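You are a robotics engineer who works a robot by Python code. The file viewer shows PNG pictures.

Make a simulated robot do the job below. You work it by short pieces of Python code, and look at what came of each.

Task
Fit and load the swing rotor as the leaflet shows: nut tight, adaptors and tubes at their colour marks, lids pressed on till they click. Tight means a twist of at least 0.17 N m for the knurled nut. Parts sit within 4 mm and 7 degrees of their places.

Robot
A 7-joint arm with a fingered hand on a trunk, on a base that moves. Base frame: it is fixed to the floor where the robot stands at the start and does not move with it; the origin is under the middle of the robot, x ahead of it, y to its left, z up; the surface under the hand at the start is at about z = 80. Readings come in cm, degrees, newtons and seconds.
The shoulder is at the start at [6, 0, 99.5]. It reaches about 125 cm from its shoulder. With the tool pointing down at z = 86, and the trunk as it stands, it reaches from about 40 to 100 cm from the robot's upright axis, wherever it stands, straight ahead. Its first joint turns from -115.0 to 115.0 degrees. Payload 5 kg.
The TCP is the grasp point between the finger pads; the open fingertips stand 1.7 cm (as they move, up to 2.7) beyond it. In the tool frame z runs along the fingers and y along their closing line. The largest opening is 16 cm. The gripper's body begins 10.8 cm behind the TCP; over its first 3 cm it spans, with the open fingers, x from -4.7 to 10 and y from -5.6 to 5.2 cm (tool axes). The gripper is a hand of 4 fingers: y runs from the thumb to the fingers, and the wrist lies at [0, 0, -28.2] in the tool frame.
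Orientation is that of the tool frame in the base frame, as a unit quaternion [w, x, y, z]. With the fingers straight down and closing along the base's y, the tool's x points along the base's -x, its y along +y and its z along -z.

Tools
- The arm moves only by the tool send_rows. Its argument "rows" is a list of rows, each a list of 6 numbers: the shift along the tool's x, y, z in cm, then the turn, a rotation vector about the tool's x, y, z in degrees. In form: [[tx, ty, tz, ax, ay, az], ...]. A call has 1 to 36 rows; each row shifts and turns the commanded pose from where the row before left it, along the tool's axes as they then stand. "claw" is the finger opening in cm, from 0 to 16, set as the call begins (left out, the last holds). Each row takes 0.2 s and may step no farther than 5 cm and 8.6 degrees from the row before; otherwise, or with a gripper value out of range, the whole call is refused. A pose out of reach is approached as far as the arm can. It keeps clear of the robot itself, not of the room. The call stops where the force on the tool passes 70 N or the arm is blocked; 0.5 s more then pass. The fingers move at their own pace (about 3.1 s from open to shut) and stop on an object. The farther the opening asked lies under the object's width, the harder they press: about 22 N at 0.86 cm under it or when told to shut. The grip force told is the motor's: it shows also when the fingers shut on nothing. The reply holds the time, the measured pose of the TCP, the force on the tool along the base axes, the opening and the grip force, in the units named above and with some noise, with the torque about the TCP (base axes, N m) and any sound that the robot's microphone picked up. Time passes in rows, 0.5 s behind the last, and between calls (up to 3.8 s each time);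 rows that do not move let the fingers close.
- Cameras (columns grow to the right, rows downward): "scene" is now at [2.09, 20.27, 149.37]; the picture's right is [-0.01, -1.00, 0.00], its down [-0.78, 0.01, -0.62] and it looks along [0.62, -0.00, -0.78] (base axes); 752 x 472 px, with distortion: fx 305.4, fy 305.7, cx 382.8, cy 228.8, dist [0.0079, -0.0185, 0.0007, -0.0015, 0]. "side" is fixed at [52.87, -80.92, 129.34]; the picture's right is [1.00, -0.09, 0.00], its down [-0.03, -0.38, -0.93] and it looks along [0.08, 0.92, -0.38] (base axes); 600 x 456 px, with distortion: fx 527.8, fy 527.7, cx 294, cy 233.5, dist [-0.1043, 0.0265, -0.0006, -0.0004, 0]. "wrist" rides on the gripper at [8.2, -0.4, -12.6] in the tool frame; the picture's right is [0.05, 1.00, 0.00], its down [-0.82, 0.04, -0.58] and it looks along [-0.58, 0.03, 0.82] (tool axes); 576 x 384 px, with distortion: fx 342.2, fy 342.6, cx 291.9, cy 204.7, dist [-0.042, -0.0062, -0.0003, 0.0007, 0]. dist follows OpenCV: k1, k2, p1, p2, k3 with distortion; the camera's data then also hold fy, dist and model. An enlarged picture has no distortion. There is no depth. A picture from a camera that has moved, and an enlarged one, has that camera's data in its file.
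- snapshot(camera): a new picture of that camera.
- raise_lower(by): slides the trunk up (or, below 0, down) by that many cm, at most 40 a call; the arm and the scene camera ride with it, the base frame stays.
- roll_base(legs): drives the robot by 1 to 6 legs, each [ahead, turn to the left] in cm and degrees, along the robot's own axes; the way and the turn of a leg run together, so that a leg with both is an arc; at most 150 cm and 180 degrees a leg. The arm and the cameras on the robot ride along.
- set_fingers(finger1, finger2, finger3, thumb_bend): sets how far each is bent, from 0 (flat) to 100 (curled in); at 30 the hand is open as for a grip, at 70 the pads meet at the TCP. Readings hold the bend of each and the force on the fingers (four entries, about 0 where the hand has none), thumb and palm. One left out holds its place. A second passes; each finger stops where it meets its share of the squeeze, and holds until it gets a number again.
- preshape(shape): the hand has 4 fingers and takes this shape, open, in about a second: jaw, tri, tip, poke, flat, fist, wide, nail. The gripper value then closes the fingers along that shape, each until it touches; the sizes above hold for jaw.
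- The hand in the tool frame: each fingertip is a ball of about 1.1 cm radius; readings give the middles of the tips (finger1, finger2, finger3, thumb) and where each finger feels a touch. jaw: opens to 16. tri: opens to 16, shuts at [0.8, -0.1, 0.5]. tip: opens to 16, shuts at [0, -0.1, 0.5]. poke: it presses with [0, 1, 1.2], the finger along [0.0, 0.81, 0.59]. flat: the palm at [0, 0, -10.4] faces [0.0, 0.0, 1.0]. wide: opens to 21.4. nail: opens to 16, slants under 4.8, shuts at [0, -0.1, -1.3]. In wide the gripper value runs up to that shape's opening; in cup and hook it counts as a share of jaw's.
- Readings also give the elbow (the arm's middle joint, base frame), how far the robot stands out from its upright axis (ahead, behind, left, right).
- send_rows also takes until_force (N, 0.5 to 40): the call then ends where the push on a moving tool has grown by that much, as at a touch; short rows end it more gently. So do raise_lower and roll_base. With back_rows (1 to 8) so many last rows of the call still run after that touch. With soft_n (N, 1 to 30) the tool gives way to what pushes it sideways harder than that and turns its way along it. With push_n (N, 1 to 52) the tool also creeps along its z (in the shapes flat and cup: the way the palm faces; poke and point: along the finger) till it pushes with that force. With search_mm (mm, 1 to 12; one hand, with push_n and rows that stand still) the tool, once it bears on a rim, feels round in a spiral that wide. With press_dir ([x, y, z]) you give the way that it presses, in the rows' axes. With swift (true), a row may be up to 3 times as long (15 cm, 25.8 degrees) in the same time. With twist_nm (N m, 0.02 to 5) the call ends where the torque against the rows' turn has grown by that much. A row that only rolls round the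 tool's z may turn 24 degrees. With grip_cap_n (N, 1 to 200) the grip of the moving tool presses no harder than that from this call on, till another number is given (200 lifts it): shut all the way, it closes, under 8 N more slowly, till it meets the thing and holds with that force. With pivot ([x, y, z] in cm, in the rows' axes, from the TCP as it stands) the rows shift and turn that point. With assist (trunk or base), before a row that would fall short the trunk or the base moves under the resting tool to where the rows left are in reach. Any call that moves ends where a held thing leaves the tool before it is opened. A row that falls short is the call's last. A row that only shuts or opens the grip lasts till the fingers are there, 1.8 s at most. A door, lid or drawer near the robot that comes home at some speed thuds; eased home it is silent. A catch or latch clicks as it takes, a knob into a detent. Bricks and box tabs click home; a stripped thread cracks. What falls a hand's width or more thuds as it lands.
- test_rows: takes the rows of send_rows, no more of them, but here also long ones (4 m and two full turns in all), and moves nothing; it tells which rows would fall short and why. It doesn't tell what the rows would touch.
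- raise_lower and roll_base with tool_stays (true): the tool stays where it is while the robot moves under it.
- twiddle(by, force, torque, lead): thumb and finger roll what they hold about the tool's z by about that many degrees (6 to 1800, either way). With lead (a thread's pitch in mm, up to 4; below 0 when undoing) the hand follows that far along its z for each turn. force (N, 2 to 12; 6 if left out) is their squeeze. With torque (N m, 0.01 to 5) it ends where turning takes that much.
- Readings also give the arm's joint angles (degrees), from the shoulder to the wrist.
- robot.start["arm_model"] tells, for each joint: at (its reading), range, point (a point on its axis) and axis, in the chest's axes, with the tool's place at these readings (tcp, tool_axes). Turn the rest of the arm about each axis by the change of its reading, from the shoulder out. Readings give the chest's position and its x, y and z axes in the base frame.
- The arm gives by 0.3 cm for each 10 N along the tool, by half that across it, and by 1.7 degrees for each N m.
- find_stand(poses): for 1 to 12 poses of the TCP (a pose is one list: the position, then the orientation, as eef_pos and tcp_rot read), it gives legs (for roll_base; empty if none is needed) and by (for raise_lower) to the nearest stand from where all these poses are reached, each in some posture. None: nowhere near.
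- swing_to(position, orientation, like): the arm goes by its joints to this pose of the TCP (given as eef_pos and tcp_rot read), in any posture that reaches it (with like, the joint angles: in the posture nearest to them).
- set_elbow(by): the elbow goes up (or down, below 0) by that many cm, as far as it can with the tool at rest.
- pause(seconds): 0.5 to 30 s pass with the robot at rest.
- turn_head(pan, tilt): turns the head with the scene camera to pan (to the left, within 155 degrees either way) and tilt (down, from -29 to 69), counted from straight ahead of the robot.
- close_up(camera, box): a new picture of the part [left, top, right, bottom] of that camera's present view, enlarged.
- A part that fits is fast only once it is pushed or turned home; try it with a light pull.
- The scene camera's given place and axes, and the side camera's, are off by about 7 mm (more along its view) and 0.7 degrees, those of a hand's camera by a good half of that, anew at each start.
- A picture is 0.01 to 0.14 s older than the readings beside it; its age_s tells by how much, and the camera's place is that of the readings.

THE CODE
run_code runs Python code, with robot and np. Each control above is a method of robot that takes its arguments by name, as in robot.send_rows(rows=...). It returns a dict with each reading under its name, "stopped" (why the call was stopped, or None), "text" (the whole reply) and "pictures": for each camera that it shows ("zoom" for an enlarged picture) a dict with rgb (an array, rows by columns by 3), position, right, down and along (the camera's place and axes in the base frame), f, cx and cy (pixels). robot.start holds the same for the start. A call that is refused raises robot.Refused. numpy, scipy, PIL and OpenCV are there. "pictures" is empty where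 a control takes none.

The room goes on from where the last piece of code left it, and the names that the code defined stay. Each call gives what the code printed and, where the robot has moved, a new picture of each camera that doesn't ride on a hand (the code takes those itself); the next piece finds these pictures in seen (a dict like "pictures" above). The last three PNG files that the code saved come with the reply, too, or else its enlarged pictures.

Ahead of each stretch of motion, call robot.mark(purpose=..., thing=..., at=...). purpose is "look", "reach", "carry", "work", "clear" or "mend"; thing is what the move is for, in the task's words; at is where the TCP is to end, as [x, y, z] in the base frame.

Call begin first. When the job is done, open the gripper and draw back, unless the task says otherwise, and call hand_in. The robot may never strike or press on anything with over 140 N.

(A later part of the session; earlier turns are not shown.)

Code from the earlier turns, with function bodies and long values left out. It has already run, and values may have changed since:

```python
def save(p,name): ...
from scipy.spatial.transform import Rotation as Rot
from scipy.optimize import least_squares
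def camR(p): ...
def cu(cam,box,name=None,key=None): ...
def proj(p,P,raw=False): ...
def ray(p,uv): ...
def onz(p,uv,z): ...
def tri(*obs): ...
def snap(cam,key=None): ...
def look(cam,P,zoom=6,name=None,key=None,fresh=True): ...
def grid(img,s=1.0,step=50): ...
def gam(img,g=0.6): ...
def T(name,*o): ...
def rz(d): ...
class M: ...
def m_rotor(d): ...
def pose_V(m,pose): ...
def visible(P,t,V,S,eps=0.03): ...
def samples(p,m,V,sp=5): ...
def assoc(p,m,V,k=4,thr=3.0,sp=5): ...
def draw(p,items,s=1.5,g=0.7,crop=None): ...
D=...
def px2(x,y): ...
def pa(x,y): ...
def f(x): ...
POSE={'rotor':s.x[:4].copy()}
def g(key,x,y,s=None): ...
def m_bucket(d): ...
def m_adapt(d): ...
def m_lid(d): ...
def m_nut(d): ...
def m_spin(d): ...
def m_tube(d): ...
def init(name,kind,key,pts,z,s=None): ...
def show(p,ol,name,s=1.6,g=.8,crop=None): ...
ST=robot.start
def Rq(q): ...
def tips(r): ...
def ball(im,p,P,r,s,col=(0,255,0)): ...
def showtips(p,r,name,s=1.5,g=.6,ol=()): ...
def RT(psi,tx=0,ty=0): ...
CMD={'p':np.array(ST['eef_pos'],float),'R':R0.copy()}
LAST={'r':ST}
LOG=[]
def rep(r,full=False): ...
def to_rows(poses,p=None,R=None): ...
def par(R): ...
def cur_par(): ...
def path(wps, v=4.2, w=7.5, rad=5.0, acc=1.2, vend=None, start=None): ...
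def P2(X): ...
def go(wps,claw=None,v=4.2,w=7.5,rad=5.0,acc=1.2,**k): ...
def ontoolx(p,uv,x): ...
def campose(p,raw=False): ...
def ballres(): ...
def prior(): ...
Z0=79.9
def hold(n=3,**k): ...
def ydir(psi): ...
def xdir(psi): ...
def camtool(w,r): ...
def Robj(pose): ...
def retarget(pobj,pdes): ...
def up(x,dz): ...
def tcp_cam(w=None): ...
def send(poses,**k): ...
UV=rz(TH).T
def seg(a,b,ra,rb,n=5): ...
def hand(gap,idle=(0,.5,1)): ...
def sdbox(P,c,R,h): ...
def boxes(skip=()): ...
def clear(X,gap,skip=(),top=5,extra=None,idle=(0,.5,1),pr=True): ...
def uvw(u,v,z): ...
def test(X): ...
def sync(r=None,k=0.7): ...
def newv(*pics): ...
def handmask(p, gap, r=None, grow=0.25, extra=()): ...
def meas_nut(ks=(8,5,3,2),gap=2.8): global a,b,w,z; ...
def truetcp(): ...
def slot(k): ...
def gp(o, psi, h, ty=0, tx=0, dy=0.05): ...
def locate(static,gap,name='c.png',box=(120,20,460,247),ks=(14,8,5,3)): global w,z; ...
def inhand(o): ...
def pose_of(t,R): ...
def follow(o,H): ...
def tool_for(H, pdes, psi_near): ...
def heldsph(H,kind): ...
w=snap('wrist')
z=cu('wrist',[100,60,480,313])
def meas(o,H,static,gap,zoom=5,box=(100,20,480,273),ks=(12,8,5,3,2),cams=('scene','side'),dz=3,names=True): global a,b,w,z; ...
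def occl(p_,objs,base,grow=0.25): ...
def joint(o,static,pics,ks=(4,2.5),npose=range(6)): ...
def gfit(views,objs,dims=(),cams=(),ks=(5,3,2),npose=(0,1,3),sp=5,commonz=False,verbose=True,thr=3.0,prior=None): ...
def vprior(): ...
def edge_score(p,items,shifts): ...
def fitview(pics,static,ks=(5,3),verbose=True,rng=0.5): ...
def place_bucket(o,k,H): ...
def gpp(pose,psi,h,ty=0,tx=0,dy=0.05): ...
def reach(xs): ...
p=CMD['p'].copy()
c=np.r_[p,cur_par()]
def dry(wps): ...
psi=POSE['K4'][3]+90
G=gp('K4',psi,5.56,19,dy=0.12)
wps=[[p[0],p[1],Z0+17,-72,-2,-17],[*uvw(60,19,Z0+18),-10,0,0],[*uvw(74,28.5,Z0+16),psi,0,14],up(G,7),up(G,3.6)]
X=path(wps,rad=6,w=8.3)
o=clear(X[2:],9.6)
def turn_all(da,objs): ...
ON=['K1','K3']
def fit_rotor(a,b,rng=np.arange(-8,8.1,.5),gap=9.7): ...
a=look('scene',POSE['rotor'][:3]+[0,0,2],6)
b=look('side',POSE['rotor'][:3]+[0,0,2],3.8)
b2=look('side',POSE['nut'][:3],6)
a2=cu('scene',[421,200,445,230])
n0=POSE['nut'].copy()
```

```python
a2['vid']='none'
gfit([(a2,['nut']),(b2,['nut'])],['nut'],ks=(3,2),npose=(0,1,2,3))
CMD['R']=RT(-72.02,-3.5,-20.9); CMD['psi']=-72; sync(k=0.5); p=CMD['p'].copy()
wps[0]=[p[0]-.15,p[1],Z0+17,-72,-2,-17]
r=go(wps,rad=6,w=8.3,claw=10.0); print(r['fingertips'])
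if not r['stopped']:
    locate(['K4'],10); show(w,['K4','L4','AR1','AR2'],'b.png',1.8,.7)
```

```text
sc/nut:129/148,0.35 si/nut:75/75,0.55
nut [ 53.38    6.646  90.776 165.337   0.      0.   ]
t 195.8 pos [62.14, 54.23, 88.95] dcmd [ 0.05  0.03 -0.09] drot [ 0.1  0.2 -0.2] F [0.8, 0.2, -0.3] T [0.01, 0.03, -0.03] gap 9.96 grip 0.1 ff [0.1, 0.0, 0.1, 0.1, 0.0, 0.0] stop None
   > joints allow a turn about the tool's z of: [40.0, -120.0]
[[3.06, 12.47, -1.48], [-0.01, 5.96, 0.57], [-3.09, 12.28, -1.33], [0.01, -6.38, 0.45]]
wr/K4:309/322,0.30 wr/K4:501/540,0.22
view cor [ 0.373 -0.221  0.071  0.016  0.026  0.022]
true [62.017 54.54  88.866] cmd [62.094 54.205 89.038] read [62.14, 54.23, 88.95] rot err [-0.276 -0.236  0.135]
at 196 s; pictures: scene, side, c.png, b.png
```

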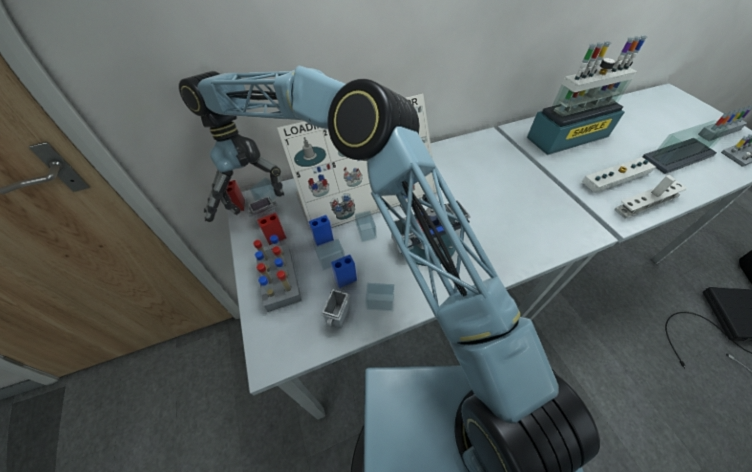

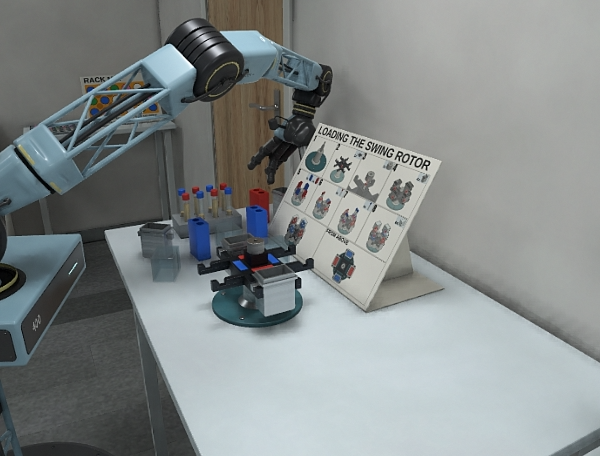

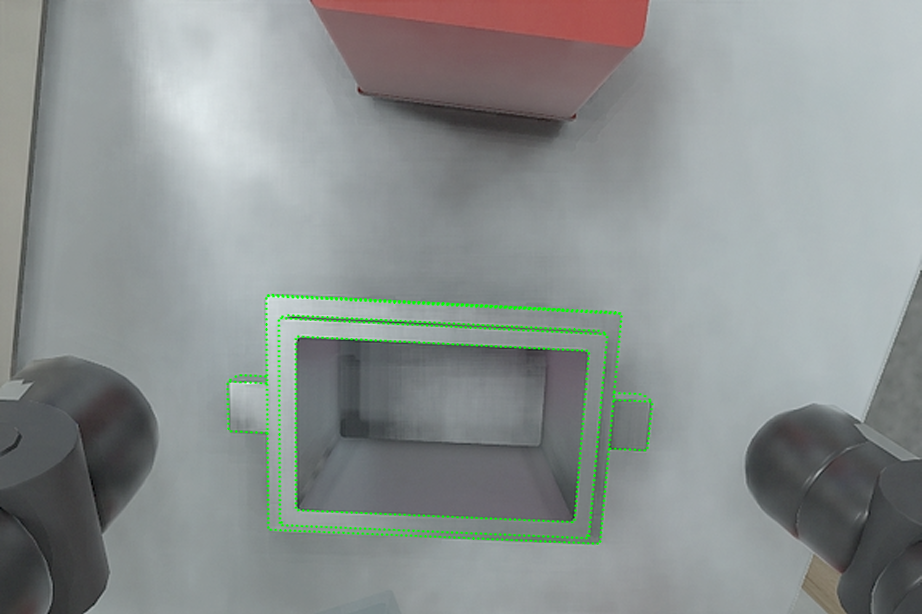

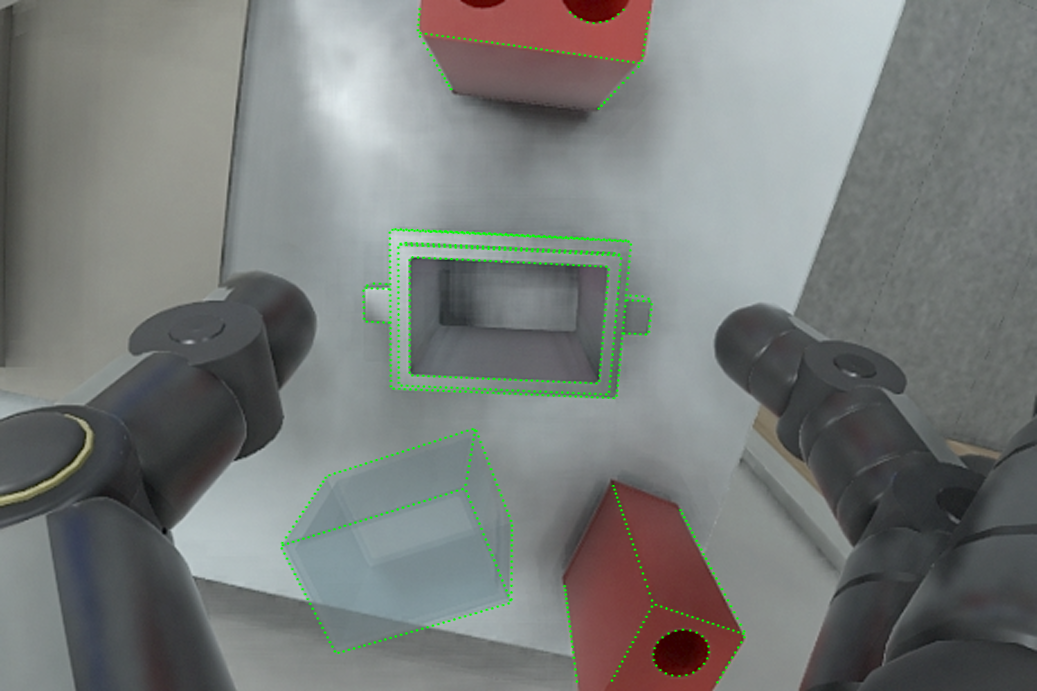

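```python
def descend(o,G,gap,claw=None,**k):
    r=go([G],v=1.2,acc=.5,claw=claw,until_force=3,**k)
    locate([o],gap,name=None,box=(100,60,480,313)); e=CMD['R'].T@(CMD['p']-G[:3]); print('err in tool',e); showtips(z,r,'c.png',1.6,ol=[o]); return r,e
r,e=descend('K4',G,9.6,claw=9.5)
H=inhand('K4'); Xs=tool_for(H,slot(0),20); print(Xs); c=np.r_[CMD['p'],cur_par()]
wps=[up(c,7)+[-.5,0,0,0,0,0],[*uvw(66,24,Z0+18),28,0,19],[*uvw(61,0,Z0+19),Xs[3],0,19],up(Xs,9),up(Xs,6.3)]
X=path(wps,rad=5,acc=1); o=clear(X[2:],8.0,skip=['K4'],extra=heldsph(H,'bucket')); test(X)
if abs(e[0])<.15 and abs(e[2])<.2 and abs(e[1])<.3 and o[0][0]>0.5 and not r['stopped']:
    robot.mark(purpose='carry',thing='bucket',at=Xs[:3].tolist())
    r=send(P2(np.r_[[c],[c],[c],X]),claw=7.5,grip_cap_n=8); CMD['psi']=Xs[3]; print(r['fingertips'])
    if not r['stopped']:
        H=meas('K4',H,['rotor'],7.9); joint('K4',['rotor'],[w,z,a,b]); CMD['p']=truetcp()[0]; H=inhand('K4'); print(slot(0))
```

```text
t 197.8 pos [62.45, 53.7, 85.46] dcmd [ 0.36 -0.5   0.02] drot [ 0.1  0.2 -0.2] F [0.9, 0.2, 0.3] T [-0.01, 0.02, -0.01] gap 9.47 grip 0.0 ff [0.0, 0.0, 0.0, 0.0, 0.1, 0.1] stop None
   > joints allow a turn about the tool's z of: [50.0, -120.0]
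wr/K4:376/402,0.34 wr/K4:555/600,0.26
view cor [ 0.28  -0.119  0.168  0.031  0.012  0.018]
true [62.204 54.126 85.4  ] cmd [62.094 54.205 85.438] read [62.45, 53.7, 85.46] rot err [-0.247 -0.333  0.156]
err in tool [-0.06  -0.126  0.02 ]
[60.968  9.796 88.389 22.64   0.    19.   ]
[(0.79, 'rotor', 'held', 16), (1.18, 'AR2', 'held', 2), (1.34, 'leaflet', 'th', 1), (2.65, 'wall', 'wrist', 0), (3.11, 'B3', 'held', 4)]
every row is in reach
fingertips at the last pose, as now bent (base frame): [[54.0, 20.1, 97.3], [58.5, 14.8, 94.4], [59.2, 22.3, 95.4], [63.0, 3.9, 94.5]]
t 203.1 pos [60.86, 9.54, 94.95] dcmd [-0.11 -0.26  0.26] drot [ 0.   0.5 -0.3] F [-0.1, 0.1, -1.3] T [-0.01, -0.01, 0.0] gap 9.64 grip 7.8 ff [0.1, 7.2, 0.1, 0.0, 7.1, 0.0] stop None
   > touch: [-, [-0.06, 4.15, 0.63], -, [0.06, -4.23, 0.45]]
   > joints allow a turn about the tool's z of: [270.0, -30.0]
[[2.98, 9.51, 0.56], [0.07, 4.97, 0.68], [-3.01, 9.52, 0.53], [0.07, -5.14, 0.41]]
wr/rotor:432/475,0.47 wr/rotor:624/684,0.50
view cor [ 0.238 -0.134 -0.033 -0.01   0.019  0.002]
true [60.782  9.719 94.875] cmd [60.968  9.796 94.689]
wr/K4:551/562,0.27 sc/K4:309/345,0.29 si/K4:198/227,0.42
K4 [ 60.698   9.459  89.42  -66.752  -1.29   -0.247]
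pred [ 60.58    9.642  89.381 -67.36   -0.      0.   ]
wr/K4:377/380,0.30 wr/rotor:433/477,0.47 wr/K4:555/563,0.29 wr/rotor:625/684,0.51 sc/K4:308/344,0.22 sc/rotor:589/820,0.27 si/K4:200/227,0.24 si/rotor:510/719,0.38
K4 [ 60.712   9.434  89.404 -66.798  -1.46   -0.355]
{'v31': array([ 0.227, -0.134,  0.005,  0.022,  0.04 ,  0.017]), 'v31s': array([ 0.005,  0.008,  0.006, -0.005,  0.003,  0.001])}
[ 60.766   9.718  82.896 112.64 ]
at 203 s; pictures: scene, side, b.png, c.png, a.png
```

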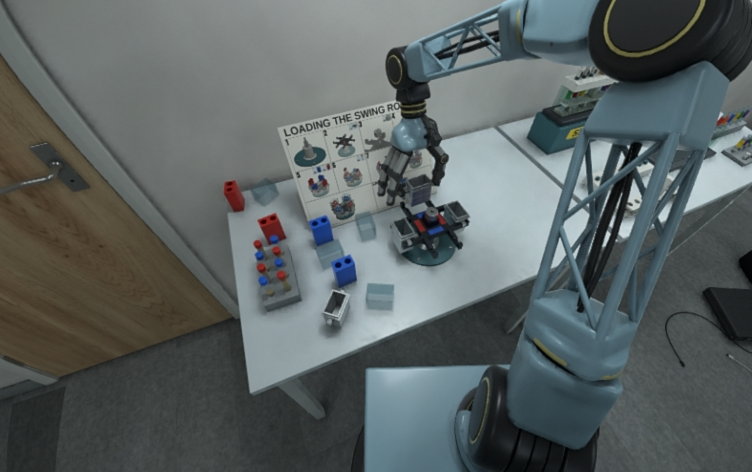

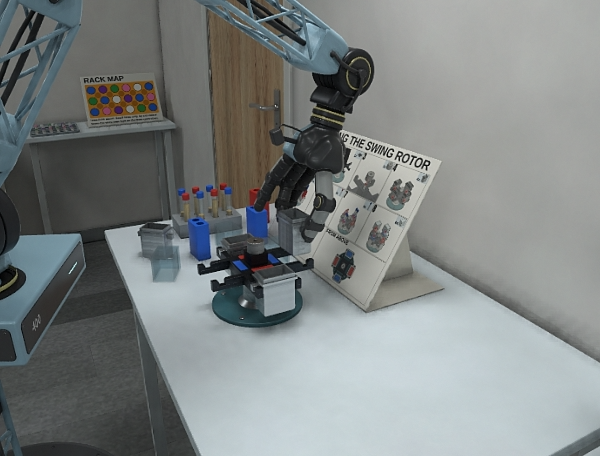

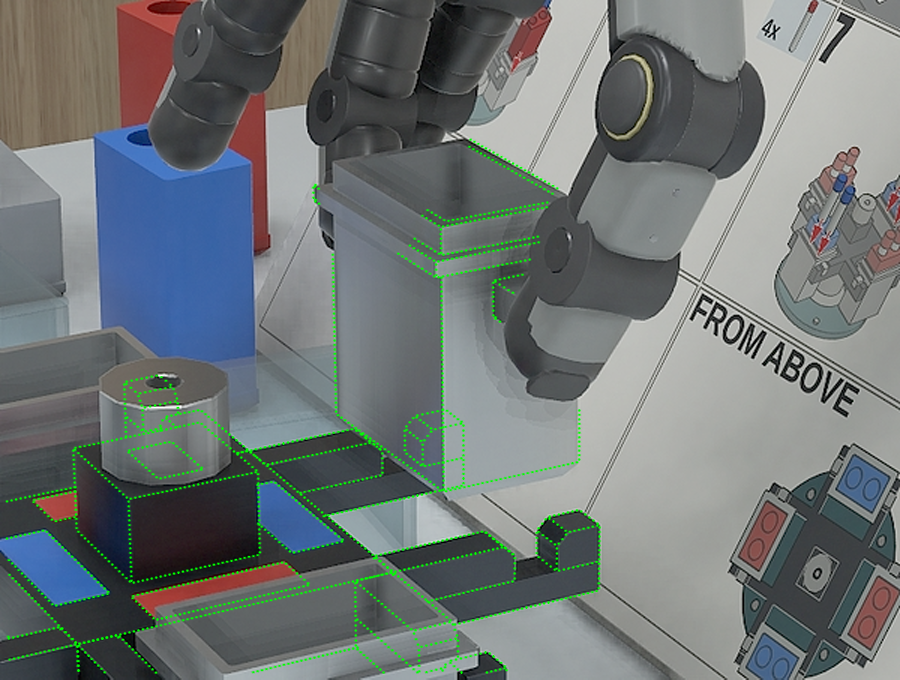

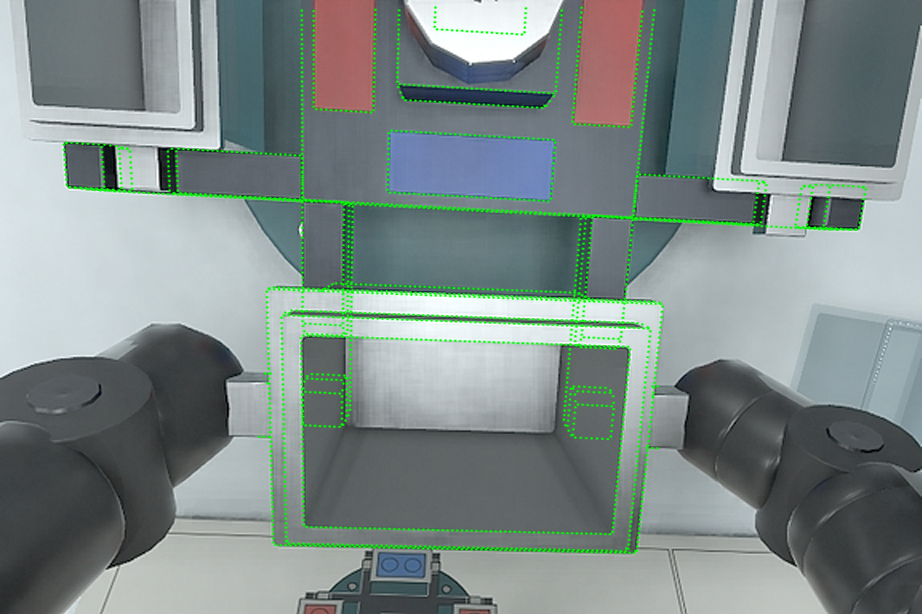

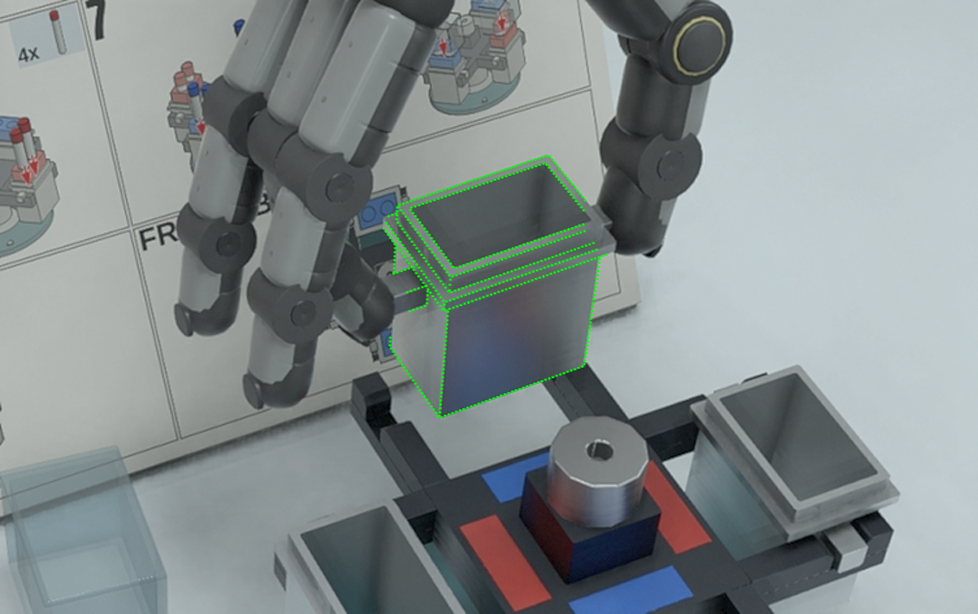

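```python
place_bucket('K4',0,H)
```

```text
[60.875  9.861 88.334 22.327 -1.512 18.761]
t 206.9 pos [60.96, 9.61, 88.46] dcmd [ 0.08 -0.25  0.07] drot [-0.1  0.  -0.2] F [-0.3, -0.5, -0.7] T [0.03, 0.04, -0.04] gap 9.63 grip 8.6 ff [0.0, 7.3, 0.1, 0.1, 7.3, 0.1] stop stopped in row 15: the force on the tool changed by as much as was asked; the commanded pose now lies on the row's line, as far along as the tool got
   > touch: [-, [-0.07, 4.15, 0.58], -, [0.01, -4.21, 0.4]]
   > joints allow a turn about the tool's z of: [280.0, -30.0]
   > stopped in row 15: the force on the tool changed by as much as was asked; the commanded pose now lies on the row's line, as far along as the tool got
left 0.058206507395624385
wr/rotor:529/581,0.57 wr/rotor:669/691,0.70
view cor [ 0.132 -0.101 -0.004 -0.046  0.005 -0.005]
true [60.911  9.749 88.376] cmd [60.875  9.861 88.392]
wr/K4:536/563,0.24 sc/K4:266/325,0.28 si/K4:156/234,0.31
K4 [ 60.869   9.633  82.944 -67.474   0.194  -0.547]
pred [ 60.801   9.606  82.937 -67.36    0.      0.   ]
wr/K4:373/380,0.30 wr/rotor:534/586,0.57 wr/K4:551/562,0.24 wr/rotor:674/696,0.68 sc/K4:265/322,0.26 sc/rotor:683/940,0.32 si/K4:155/234,0.34 si/rotor:437/604,0.44
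K4 [ 60.891   9.633  82.941 -67.459   0.235  -0.762]
{'v32': array([ 0.133, -0.1  ,  0.007, -0.021,  0.004, -0.009]), 'v32s': array([ 0.01 ,  0.005,  0.001, -0.002,  0.007,  0.001])}
slot [ 60.766   9.718  82.896 112.64 ]
at 207 s; pictures: scene, side, b.png, c.png, a.png
```

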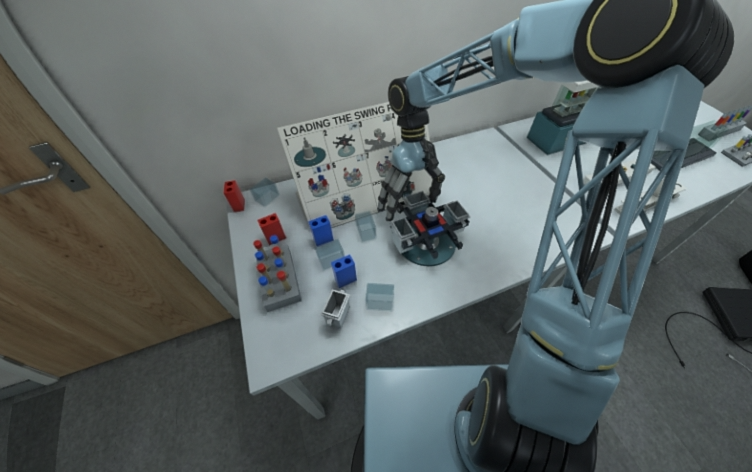

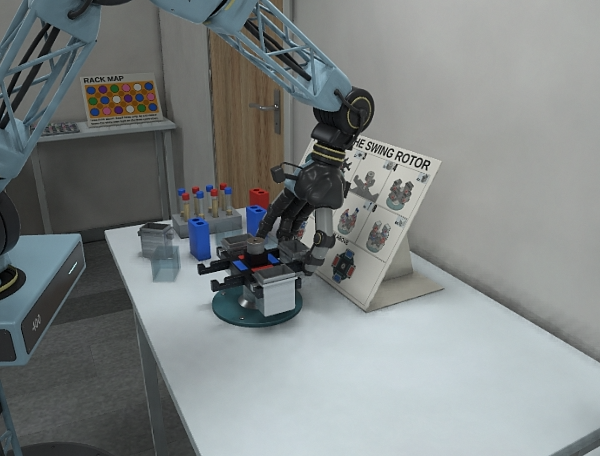

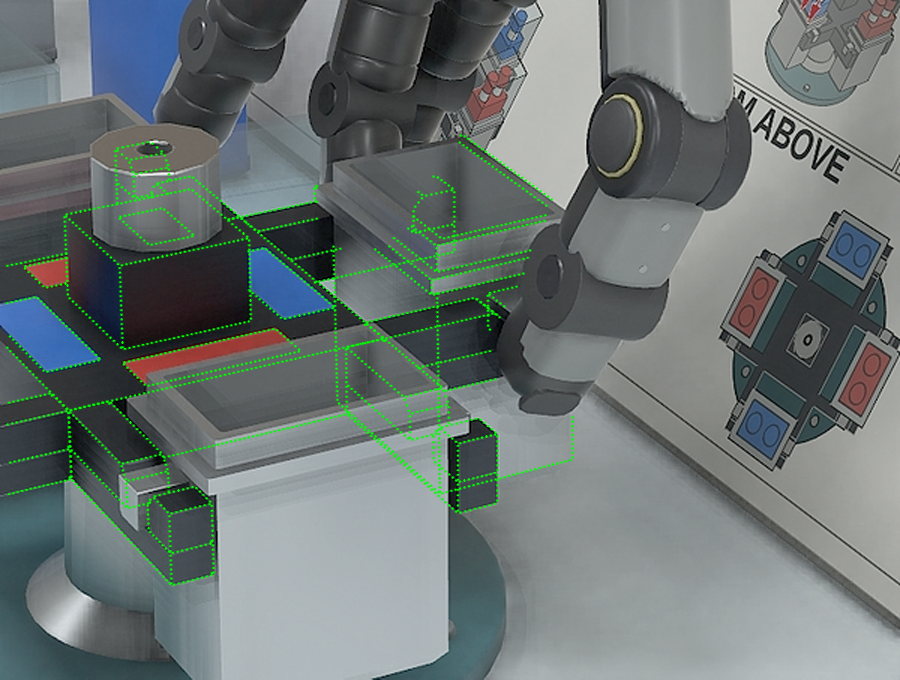

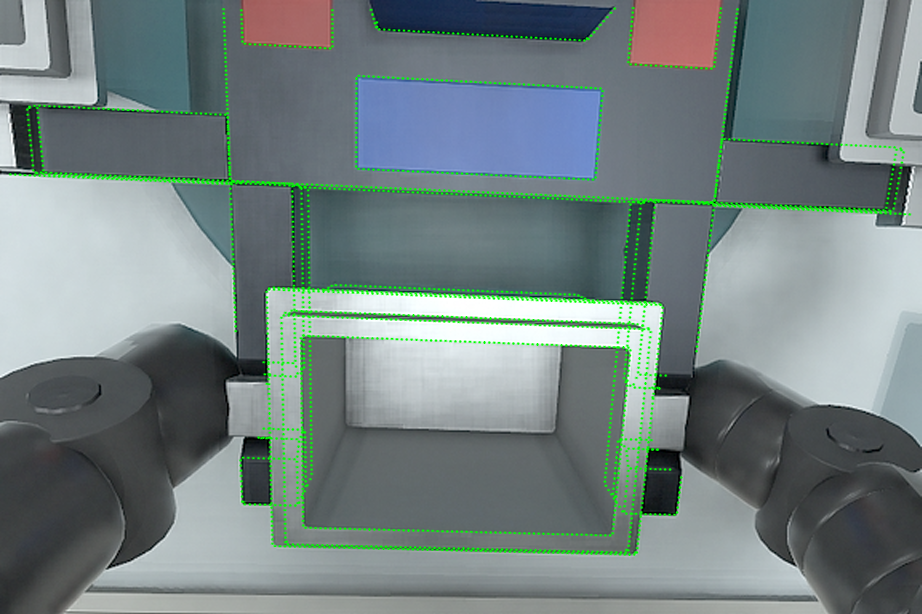

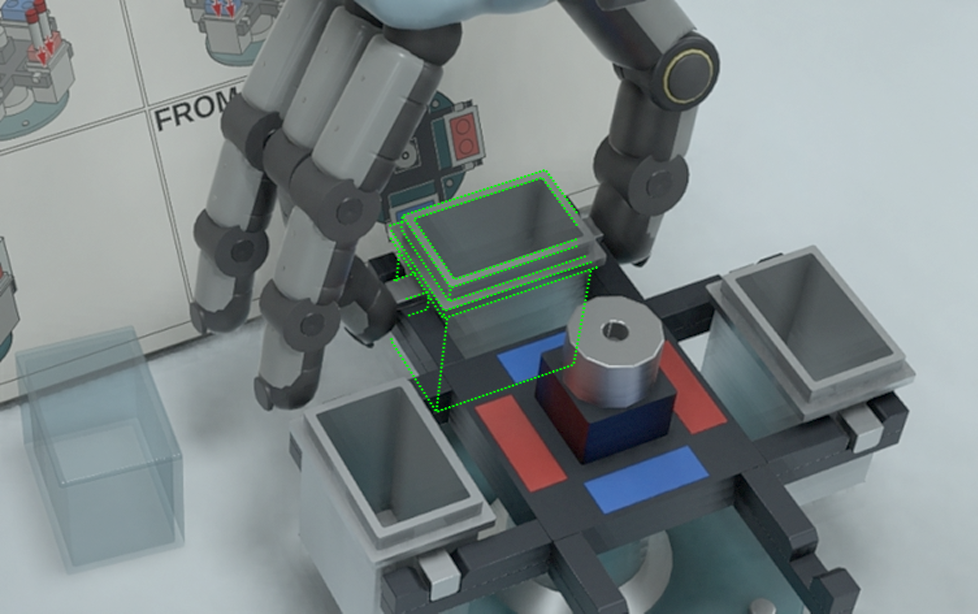

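```python
ON=['K1','K3','K4']
G2=gp('K2',POSE['K2'][3]+90,5.56,-19,dy=0.12); X2=gpp(slot(2),22.6,5.56,-19)
near=[G2,up(G2,12),X2,up(X2,8),np.r_[slot(2)[:2],Z0+24,22,0,0],np.r_[POSE['L1'][:2],Z0+5,-5,0,0],np.r_[POSE['L1'][:2],Z0+20,-5,0,0]]
far=[np.r_[POSE['AR1'][:2],Z0+8.3,13,0,-10],np.r_[POSE['AR1'][:2],Z0+20,13,0,-10],np.r_[POSE['L4'][:2],Z0+5,54,0,0]]
reach(near); reach(far); reach(near+far)
for x in near: print(x,end=' '); reach([x])
print(LAST['r']['joint angles'])
```

```text
legs: []
by: -10.0
legs: [[0.0, 45.0], [10.61, 0.0], [0.0, -45.0]]
by: 10.0
legs: [[0.0, -68.2], [-40.39, 0.0], [0.0, 68.2]]
by: 10.0
[ 31.166  30.301  85.438  71.639   0.    -19.   ] legs: []
by: -10.0
[ 31.166  30.301  97.438  71.639   0.    -19.   ] legs: []
by: 0.0
[ 45.762   3.514  88.428  22.6     0.    -19.   ] legs: []
by: -10.0
[ 45.762   3.514  96.428  22.6     0.    -19.   ] legs: []
by: 0.0
[ 45.934   3.532 103.9    22.      0.      0.   ] legs: []
by: 0.0
[34.753 20.298 84.9   -5.     0.     0.   ] legs: []
by: 0.0
[34.753 20.298 99.9   -5.     0.     0.   ] legs: []
by: 0.0
[21.6, 34.7, 44.1, 102.8, -23.3, 72.7, -79.8]
at 207 s; pictures: scene, side
```

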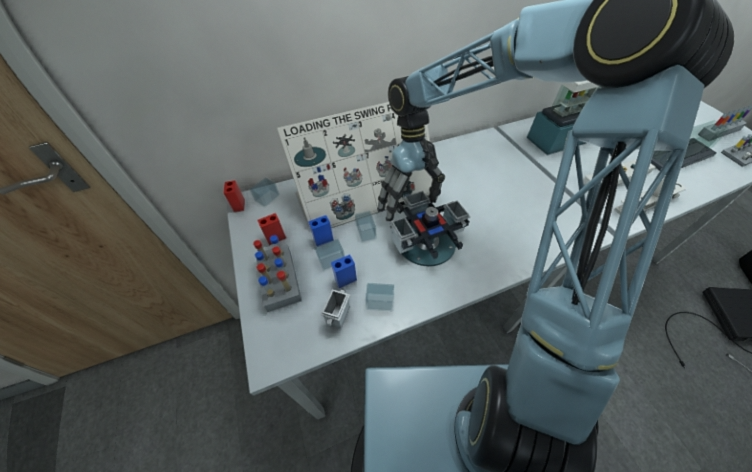

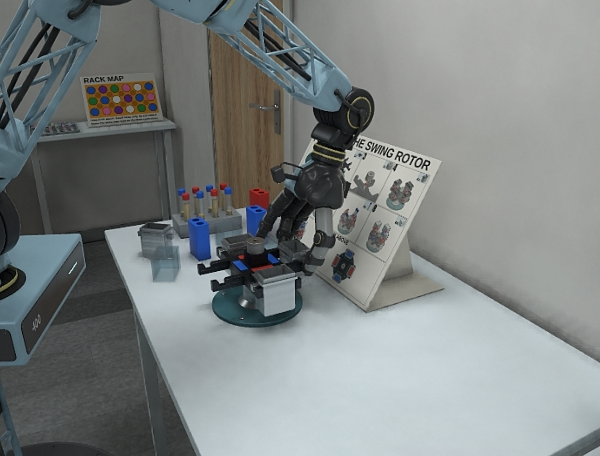

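```python
S=snap('scene'); I=snap('side')
P,e=tri((S,(366,368.5)),(I,(80,234))); print(P,e,UV@P); print(UV@onz(S,(366,368.5),P[2]), onz(S,(520,365),P[2]))
c=np.r_[CMD['p'],cur_par()]
for x in far+[np.r_[POSE['AR1'][:2],Z0+8.3,13,0,0]]:
    print(x,end=' '); reach([x]); dry([up(c,12),[55,45,Z0+22,20,0,0],up(x,4),x])
z=cu('side',[0,180,200,400]); save(z,'a.png')
```

```text
[16.994 23.208 88.726] [0.03, 0.03] [24.264 15.449 88.726]
[24.299 15.45  88.726] [17.003 -6.553 88.726]
[ 68.212  64.105  88.2    13.      0.    -10.   ] legs: [[0.0, 45.0], [10.61, 0.0], [0.0, -45.0]]
by: 10.0
every row is in reach
fingertips at the last pose, as now bent (base frame): [[63.7, 72.6, 87.3], [67.5, 68.9, 87.7], [69.4, 73.9, 88.3], [69.7, 58.9, 87.9]]
[ 68.212  64.105  99.9    13.      0.    -10.   ] legs: [[0.0, 45.0], [10.61, 0.0], [0.0, -45.0]]
by: 10.0
every row is in reach
fingertips at the last pose, as now bent (base frame): [[63.7, 72.6, 99.0], [67.6, 68.9, 99.4], [69.5, 73.9, 100.0], [69.8, 58.9, 99.5]]
[71.566 56.153 84.9   54.     0.     0.   ] legs: [[0.0, 45.0], [10.61, 0.0], [0.0, -45.0]]
by: 10.0
every row is in reach
fingertips at the last pose, as now bent (base frame): [[62.4, 59.2, 84.5], [67.8, 58.9, 84.4], [66.0, 64.0, 84.5], [76.0, 52.9, 84.6]]
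[68.212 64.105 88.2   13.     0.     0.   ] legs: [[0.0, 26.6], [16.77, 0.0], [0.0, -26.6]]
by: 10.0
every row is in reach
fingertips at the last pose, as now bent (base frame): [[63.5, 72.6, 87.8], [67.4, 68.8, 87.6], [69.4, 73.9, 87.7], [69.7, 58.9, 87.8]]
at 207 s; pictures: scene, side, a.png
```

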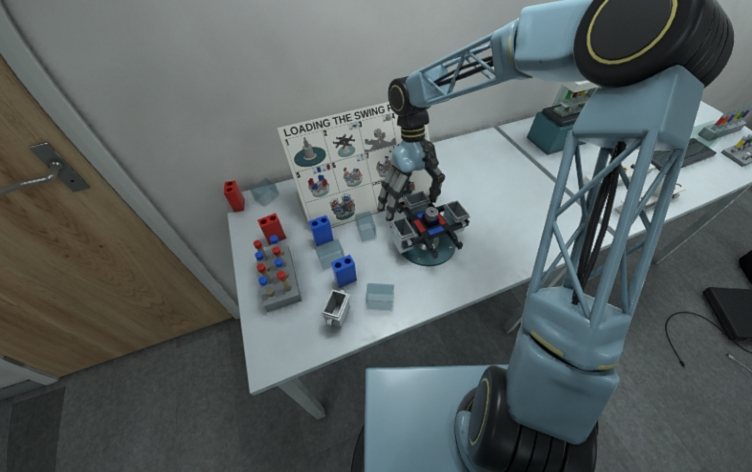

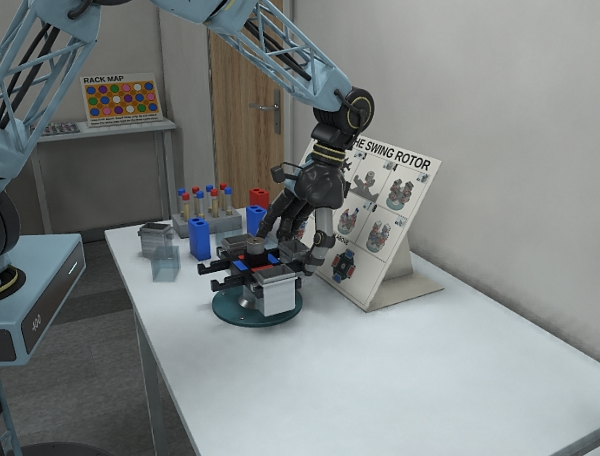

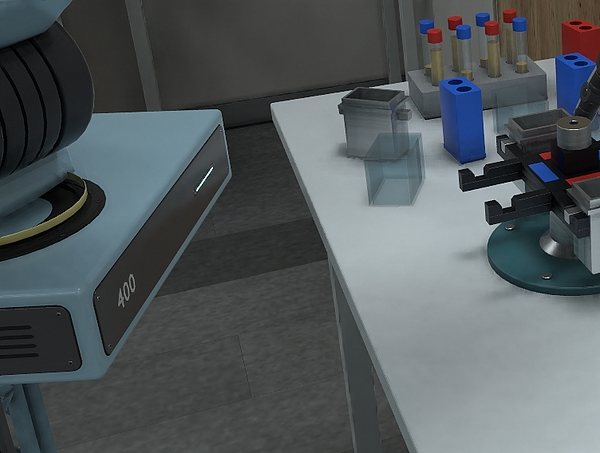

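```python
def release(gap,n=3,thing='bucket'):
    p=CMD['p']; robot.mark(purpose='clear',thing=thing,at=[p[0],p[1],p[2]+6])
    r=hold(n,claw=gap)
    return r
G=G2; p=CMD['p'].copy(); psi=G[3]
wps=[[p[0],p[1],Z0+18,22.3,-1,15],[45,20,Z0+20,48,0,-3],up(G,12.8)]
X=path(wps,rad=6,w=8.3); o=clear(X[2:],9.6); test(X); clear([up(G,d) for d in np.arange(3.6,13)],9.6)
r=release(9.7)
robot.mark(purpose='reach',thing='bucket',at=G[:3].tolist())
r=go(wps,rad=6,w=8.3,claw=9.7)
if not r['stopped']:
    r=robot.raise_lower(by=-9); CMD['p'][2]-=9; rep(r); print(r['chest position'],r['joint angles'])
    locate(['K2'],9.7); show(w,['K2','AB2','L1'],'b.png',1.8,.7)
    dry([G,up(G,10),up(X2,9),X2])
```

```text
[(3.13, 'K4', 'ttip', 0), (3.63, 'K3', 'idle', 0), (3.89, 'rotor', 'ttip', 0), (4.64, 'nut', 'tnail', 3), (4.84, 'K1', 'ttip', 0)]
would fall short: row 12, 13, 14, 15 (row 12: the arm would meet the robot's body; short by 0.8 cm and 1.0 degrees; another posture of the arm reaches the last pose; with assist the robot looks for a place from which the rows are in reach)
fingertips at the last pose, as now bent (base frame): [[21.5, 30.9, 97.1], [26.7, 32.2, 97.9], [23.3, 36.3, 99.0], [36.3, 28.9, 98.1]]
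[(1.14, 'AB2', 'ttip', 0), (2.14, 'K2', 'ttip', 0), (4.8, 'L1', 'ttip', 0), (6.54, 'table', 'idle', 0), (8.4, 'L3', 'tnail', 0)]
t 208.0 pos [60.95, 9.66, 88.48] dcmd [ 0.04 -0.09  0.12] drot [-0.1  0.2 -0.3] F [0.1, 2.0, 0.3] T [0.01, 0.02, -0.06] gap 9.54 grip 0.0 ff [0.1, 1.4, 0.0, 0.0, 0.0, 0.0] stop None
   > mean force: [0.13, 0.52, 0.16]
   > touch: [-, [0.06, 3.8, 0.68], -, -]
   > joints allow a turn about the tool's z of: [280.0, -30.0]
t 213.0 pos [34.8, 27.71, 98.86] dcmd [ 3.63 -2.59  0.62] drot [-4.3  1.5 -6.7] F [-0.7, -0.7, 0.1] T [-0.02, -0.02, 0.02] gap 9.84 grip 0.1 ff [0.0, 0.1, 0.0, 0.1, 0.1, 0.1] stop None
   > out of reach, approached as far as the arm can: row 12 (row 12: the arm would meet the robot's body; short by 0.6 cm and 1.0 degrees)
   > joints allow a turn about the tool's z of: [0.0, 0.0]
t 214.1 pos [34.8, 27.58, 95.42] dcmd [ 3.63 -2.72  6.18] drot [-4.2  1.7 -6.7] F [0.3, -1.1, -1.1] T [0.01, 0.02, 0.05] gap 9.84 grip 0.0 ff [0.0, 0.0, 0.0, 0.1, 0.0, 0.0] stop None
   > out of reach, approached as far as the arm can: row 1 (row 1: the arm would meet the robot's body; short by 5.6 cm and 0.0 degrees)
[-0.02, -0.03, 96.12] [-27.0, -12.9, 10.7, 137.8, 13.4, 42.6, -126.2]
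wr/K2:270/276,0.22 wr/K2:455/473,0.23
view cor [ 0.478 -0.048  0.027  0.026  0.045  0.015]
true [34.547 27.81  95.427] cmd [31.166 30.301 89.238] read [34.8, 27.58, 95.42] rot err [-6.568 -0.076  4.444]
would fall short: row 2, 3, 4, 5, 6, 7 (row 2: the arm would meet the robot's body; short by 0.5 cm and 0.0 degrees; the last pose is in reach with the trunk moved by -5.0 cm; with assist the robot looks for a place from which the rows are in reach)
fingertips at the last pose, as now bent (base frame): [[36.3, 12.9, 89.8], [41.5, 7.5, 89.0], [42.0, 14.4, 91.3], [44.8, -4.1, 89.8]]
at 214 s; pictures: scene, side, c.png, b.png
```

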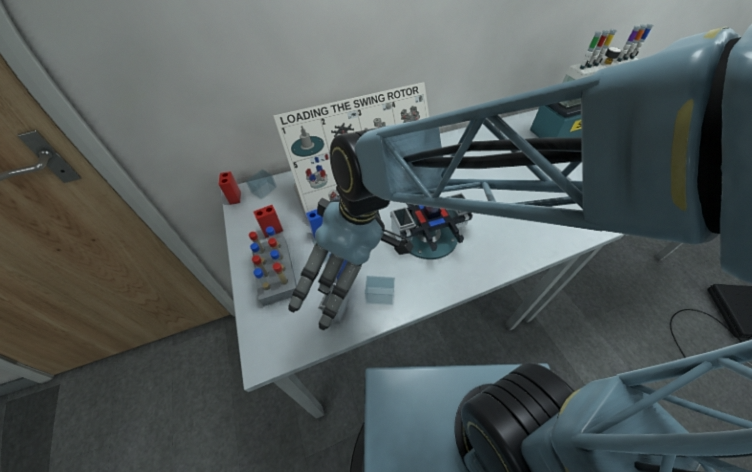

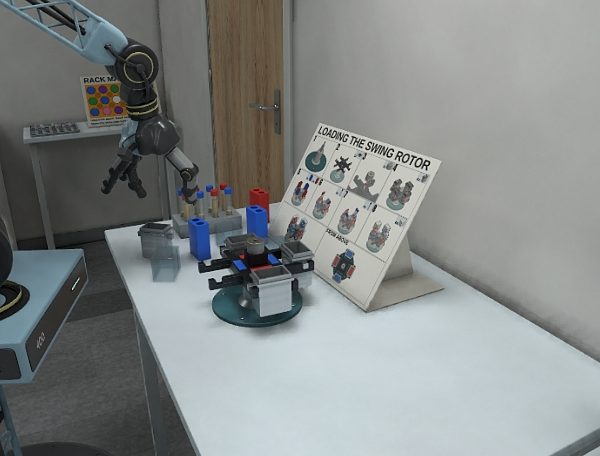

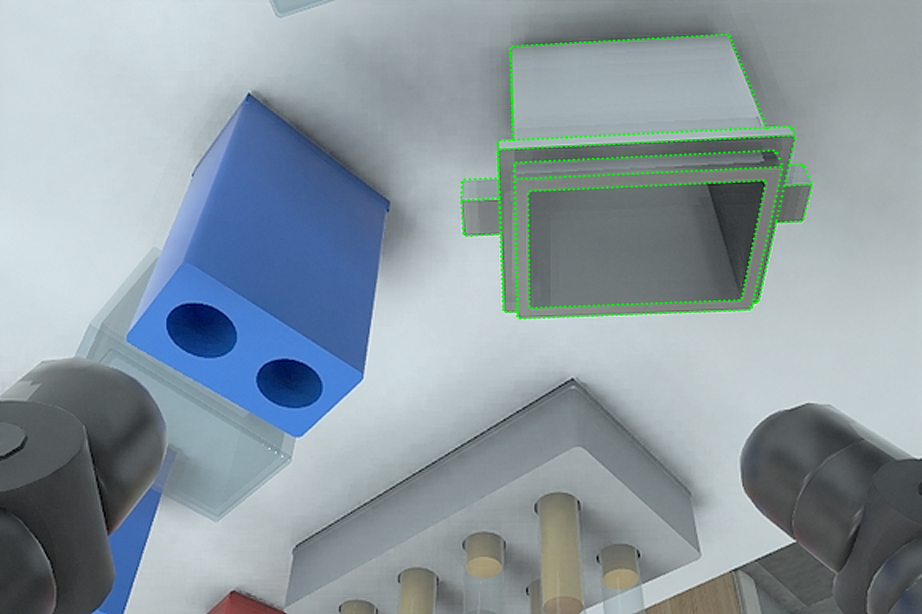

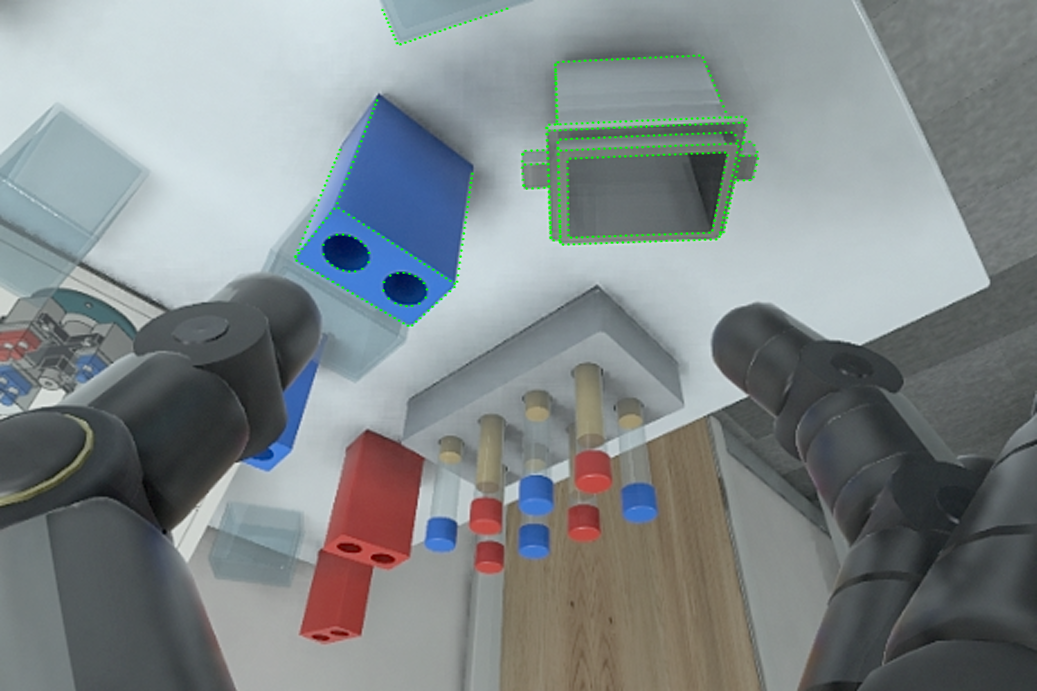

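```python
r=LAST['r']; print(r['elbow'],r['stands out'],r['trunk travel left (down, up)'],r['robot x, y, heading'])
pr=par(Rq(r['tcp_rot'])); pt,Rt=truetcp(); print(pr,par(Rt)); pr=(pr+par(Rt))/2; CMD['R']=RT(*pr); CMD['psi']=pr[0]
for l in LOG[-14:]: print(l['eef_pos'],l['elbow'],l['joint angles'])
AM=ST['arm_model']
def fk(q):
    T_=np.eye(4); out=[]
    for i in range(7):
        a=np.array(AM['axis'][i]); pnt=np.array(AM['point'][i]); out.append((T_@np.r_[pnt,1])[:3])
        R=Rot.from_rotvec(a/np.linalg.norm(a)*np.radians(q[i]-AM['at'][i])).as_matrix(); Mx=np.eye(4); Mx[:3,:3]=R; Mx[:3,3]=pnt-R@pnt; T_=T_@Mx
    return (T_@np.r_[AM['tcp'],1])[:3],T_[:3,:3]@np.array(AM['tool_axes']).T,np.array(out)
def ik(x,zc,q0,x0=0):
    lo,hi=np.array(AM['range']).T
    def f(q):
        p,R,_=fk(q); return np.r_[p+[x0,0,zc]-x[:3],np.degrees(Rot.from_matrix(R@RT(*x[3:]).T).as_rotvec()),0.01*q[2]]
    s=least_squares(f,np.clip(q0,lo+.1,hi-.1),bounds=(lo,hi)); return s.x,fk(s.x)[2][3]+[x0,0,zc],np.abs(s.fun[:6]).max()
for zc in(90,99.5,110,120):
    print('chest',zc)
    for x in near[:5]+far[:2]:
        q,e,er=ik(x,zc,np.array([-np.degrees(np.arctan2(x[1],x[0]-6)),10,0,110,0,50,-90-x[3]+20])); print('  ',x[:3],np.round(q),np.round(e),round(er,2))
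```

```text
[-0.45, -2.69, 145.82] [43.6, 31.0, 36.7, 35.0] [-31.6, 67.4] [0.08, 0.08, -0.1]
[ 64.88   -0.061 -14.474] [ 65.071  -0.076 -14.556]
[56.05, -1.19, 88.71] [23.92, -7.43, 145.67] [26.6, 17.9, 17.9, 119.8, 15.6, 52.7, -37.4]
[47.09, 21.63, 89.16] [21.66, 5.86, 146.65] [-12.0, 14.9, 31.8, 126.0, -34.9, 55.8, 50.5]
[47.15, 21.68, 85.59] [24.33, 6.52, 145.52] [-12.4, 18.7, 31.6, 127.3, -39.0, 52.9, 55.0]
[50.96, 14.52, 94.69] [16.67, 2.86, 148.66] [-3.6, 8.0, 29.2, 124.9, -31.4, 56.7, 34.3]
[50.92, 14.4, 88.29] [20.43, 3.25, 147.47] [-5.1, 12.7, 27.5, 129.0, -37.1, 48.4, 41.7]
[50.92, 14.4, 88.3] [20.43, 3.25, 147.47] [-5.1, 12.7, 27.5, 129.0, -37.1, 48.4, 41.7]
[51.07, 14.57, 88.63] [20.76, 3.24, 147.33] [-5.2, 12.7, 27.4, 128.9, -37.0, 48.4, 41.6]
[62.14, 54.23, 88.95] [45.23, 20.65, 122.7] [-24.1, 58.4, 43.3, 56.8, -27.9, 93.6, -63.0]
[62.45, 53.7, 85.46] [45.87, 20.53, 121.9] [-23.5, 59.7, 42.6, 58.9, -28.4, 90.5, -63.0]
[60.86, 9.54, 94.95] [33.35, -8.01, 140.84] [22.6, 30.7, 46.2, 99.9, -21.5, 79.3, -81.2]
[60.96, 9.61, 88.46] [35.87, -8.44, 138.53] [21.6, 34.7, 44.1, 102.8, -23.3, 72.7, -79.8]
[60.95, 9.66, 88.48] [35.87, -8.44, 138.53] [21.6, 34.7, 44.1, 102.8, -23.3, 72.7, -79.7]
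[34.8, 27.71, 98.86] [-0.86, -2.42, 149.05] [-27.0, -13.0, 10.9, 137.9, 13.1, 42.7, -125.9]
[34.8, 27.58, 95.42] [-0.45, -2.69, 145.82] [-27.0, -12.9, 10.7, 137.8, 13.4, 42.6, -126.2]
chest 90
   [31.166 30.301 85.438] [ -44.  -12.   -0.  144.   17.   32. -130.] [  2.  -4. 140.] 0.0
   [31.166 30.301 97.438] [ -44.  -18.   -0.  132.   11.   50. -124.] [ -2.  -8. 139.] 0.84
   [45.762  3.514 88.428] [   0.  -14.   -0.  141.   12.   36. -122.] [ -2.  -0. 139.] 0.0
   [45.762  3.514 96.428] [   0.  -18.   -0.  134.   10.   48. -118.] [ -5.  -0. 139.] 0.69
   [ 45.934   3.532 103.9  ] [  -5.  -11.    0.  116.    0.   75. -107.] [  0.  -0. 140.] 0.0
   [68.212 64.105 88.2  ] [-48.  47.  -0.  55.  -6.  70. -54.] [ 32.  29. 121.] 0.0
   [68.212 64.105 99.9  ] [-48.  47.  -0.  40.  -6.  85. -55.] [ 33.  29. 121.] 0.0
chest 99.5
   [31.166 30.301 85.438] [ -45.    0.   -0.  147.   28.   19. -143.] [  9.   3. 149.] 1.22
   [31.166 30.301 97.438] [ -44.  -14.    0.  142.   15.   36. -128.] [  0.  -6. 149.] 0.0
   [45.762  3.514 88.428] [  -0.   -4.   -0.  147.   20.   21. -131.] [  7.  -0. 150.] 0.58
   [45.762  3.514 96.428] [   0.  -13.   -0.  143.   13.   33. -123.] [ -1.  -0. 149.] 0.0
   [ 45.934   3.532 103.9  ] [  -5.   -8.    0.  126.    0.   62. -107.] [  3.  -0. 150.] 0.0
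   [68.212 64.105 88.2  ] [-48.  50.  -0.  62.  -6.  61. -53.] [ 33.  30. 129.] 0.0
   [68.212 64.105 99.9  ] [-48.  46.  -0.  53.  -6.  73. -54.] [ 32.  29. 131.] 0.0
chest 110
   [31.166 30.301 85.438] [-45.  18.  -1. 147. -87.  -9. -29.] [ 20.  14. 156.] 2.7
   [31.166 30.301 97.438] [ -45.   -2.   -0.  147.   25.   20. -140.] [  8.   2. 160.] 0.89
   [45.762  3.514 88.428] [   1.   13.    1.  147.   60.    8. -172.] [ 21.  -0. 158.] 3.22
   [45.762  3.514 96.428] [  -0.   -0.   -0.  147.   24.   18. -135.] [ 10.  -0. 160.] 1.37
   [ 45.934   3.532 103.9  ] [  -5.   -1.    0.  134.    0.   48. -107.] [  9.   0. 160.] 0.0
   [68.212 64.105 88.2  ] [-48.  55.  -0.  65.  -7.  52. -51.] [ 35.  32. 135.] 0.0
   [68.212 64.105 99.9  ] [-48.  49.  -0.  61.  -6.  62. -53.] [ 33.  30. 139.] 0.0
chest 120
   [31.166 30.301 85.438] [-50.  36.  -7. 147. -34. -23. -83.] [ 27.  25. 158.] 2.19
   [31.166 30.301 97.438] [ -29.   15.   16.  147.   55.    6. -172.] [ 20.   9. 167.] 2.56
   [45.762  3.514 88.428] [ -7.  31.  -7. 147. -38. -18. -73.] [ 35.   3. 161.] 3.34
   [45.762  3.514 96.428] [ 25.  19.  27. 147. -65.   1. -48.] [ 24.  -7. 166.] 3.47
   [ 45.934   3.532 103.9  ] [  -5.    9.    0.  139.    0.   32. -107.] [ 18.   1. 169.] 0.0
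   [68.212 64.105 88.2  ] [-48.  61.  -0.  66.  -8.  45. -50.] [ 37.  34. 140.] 0.0
   [68.212 64.105 99.9  ] [-48.  54.  -0.  65.  -7.  53. -52.] [ 35.  32. 146.] 0.0
at 214 s; pictures: none, as the robot has not moved
```

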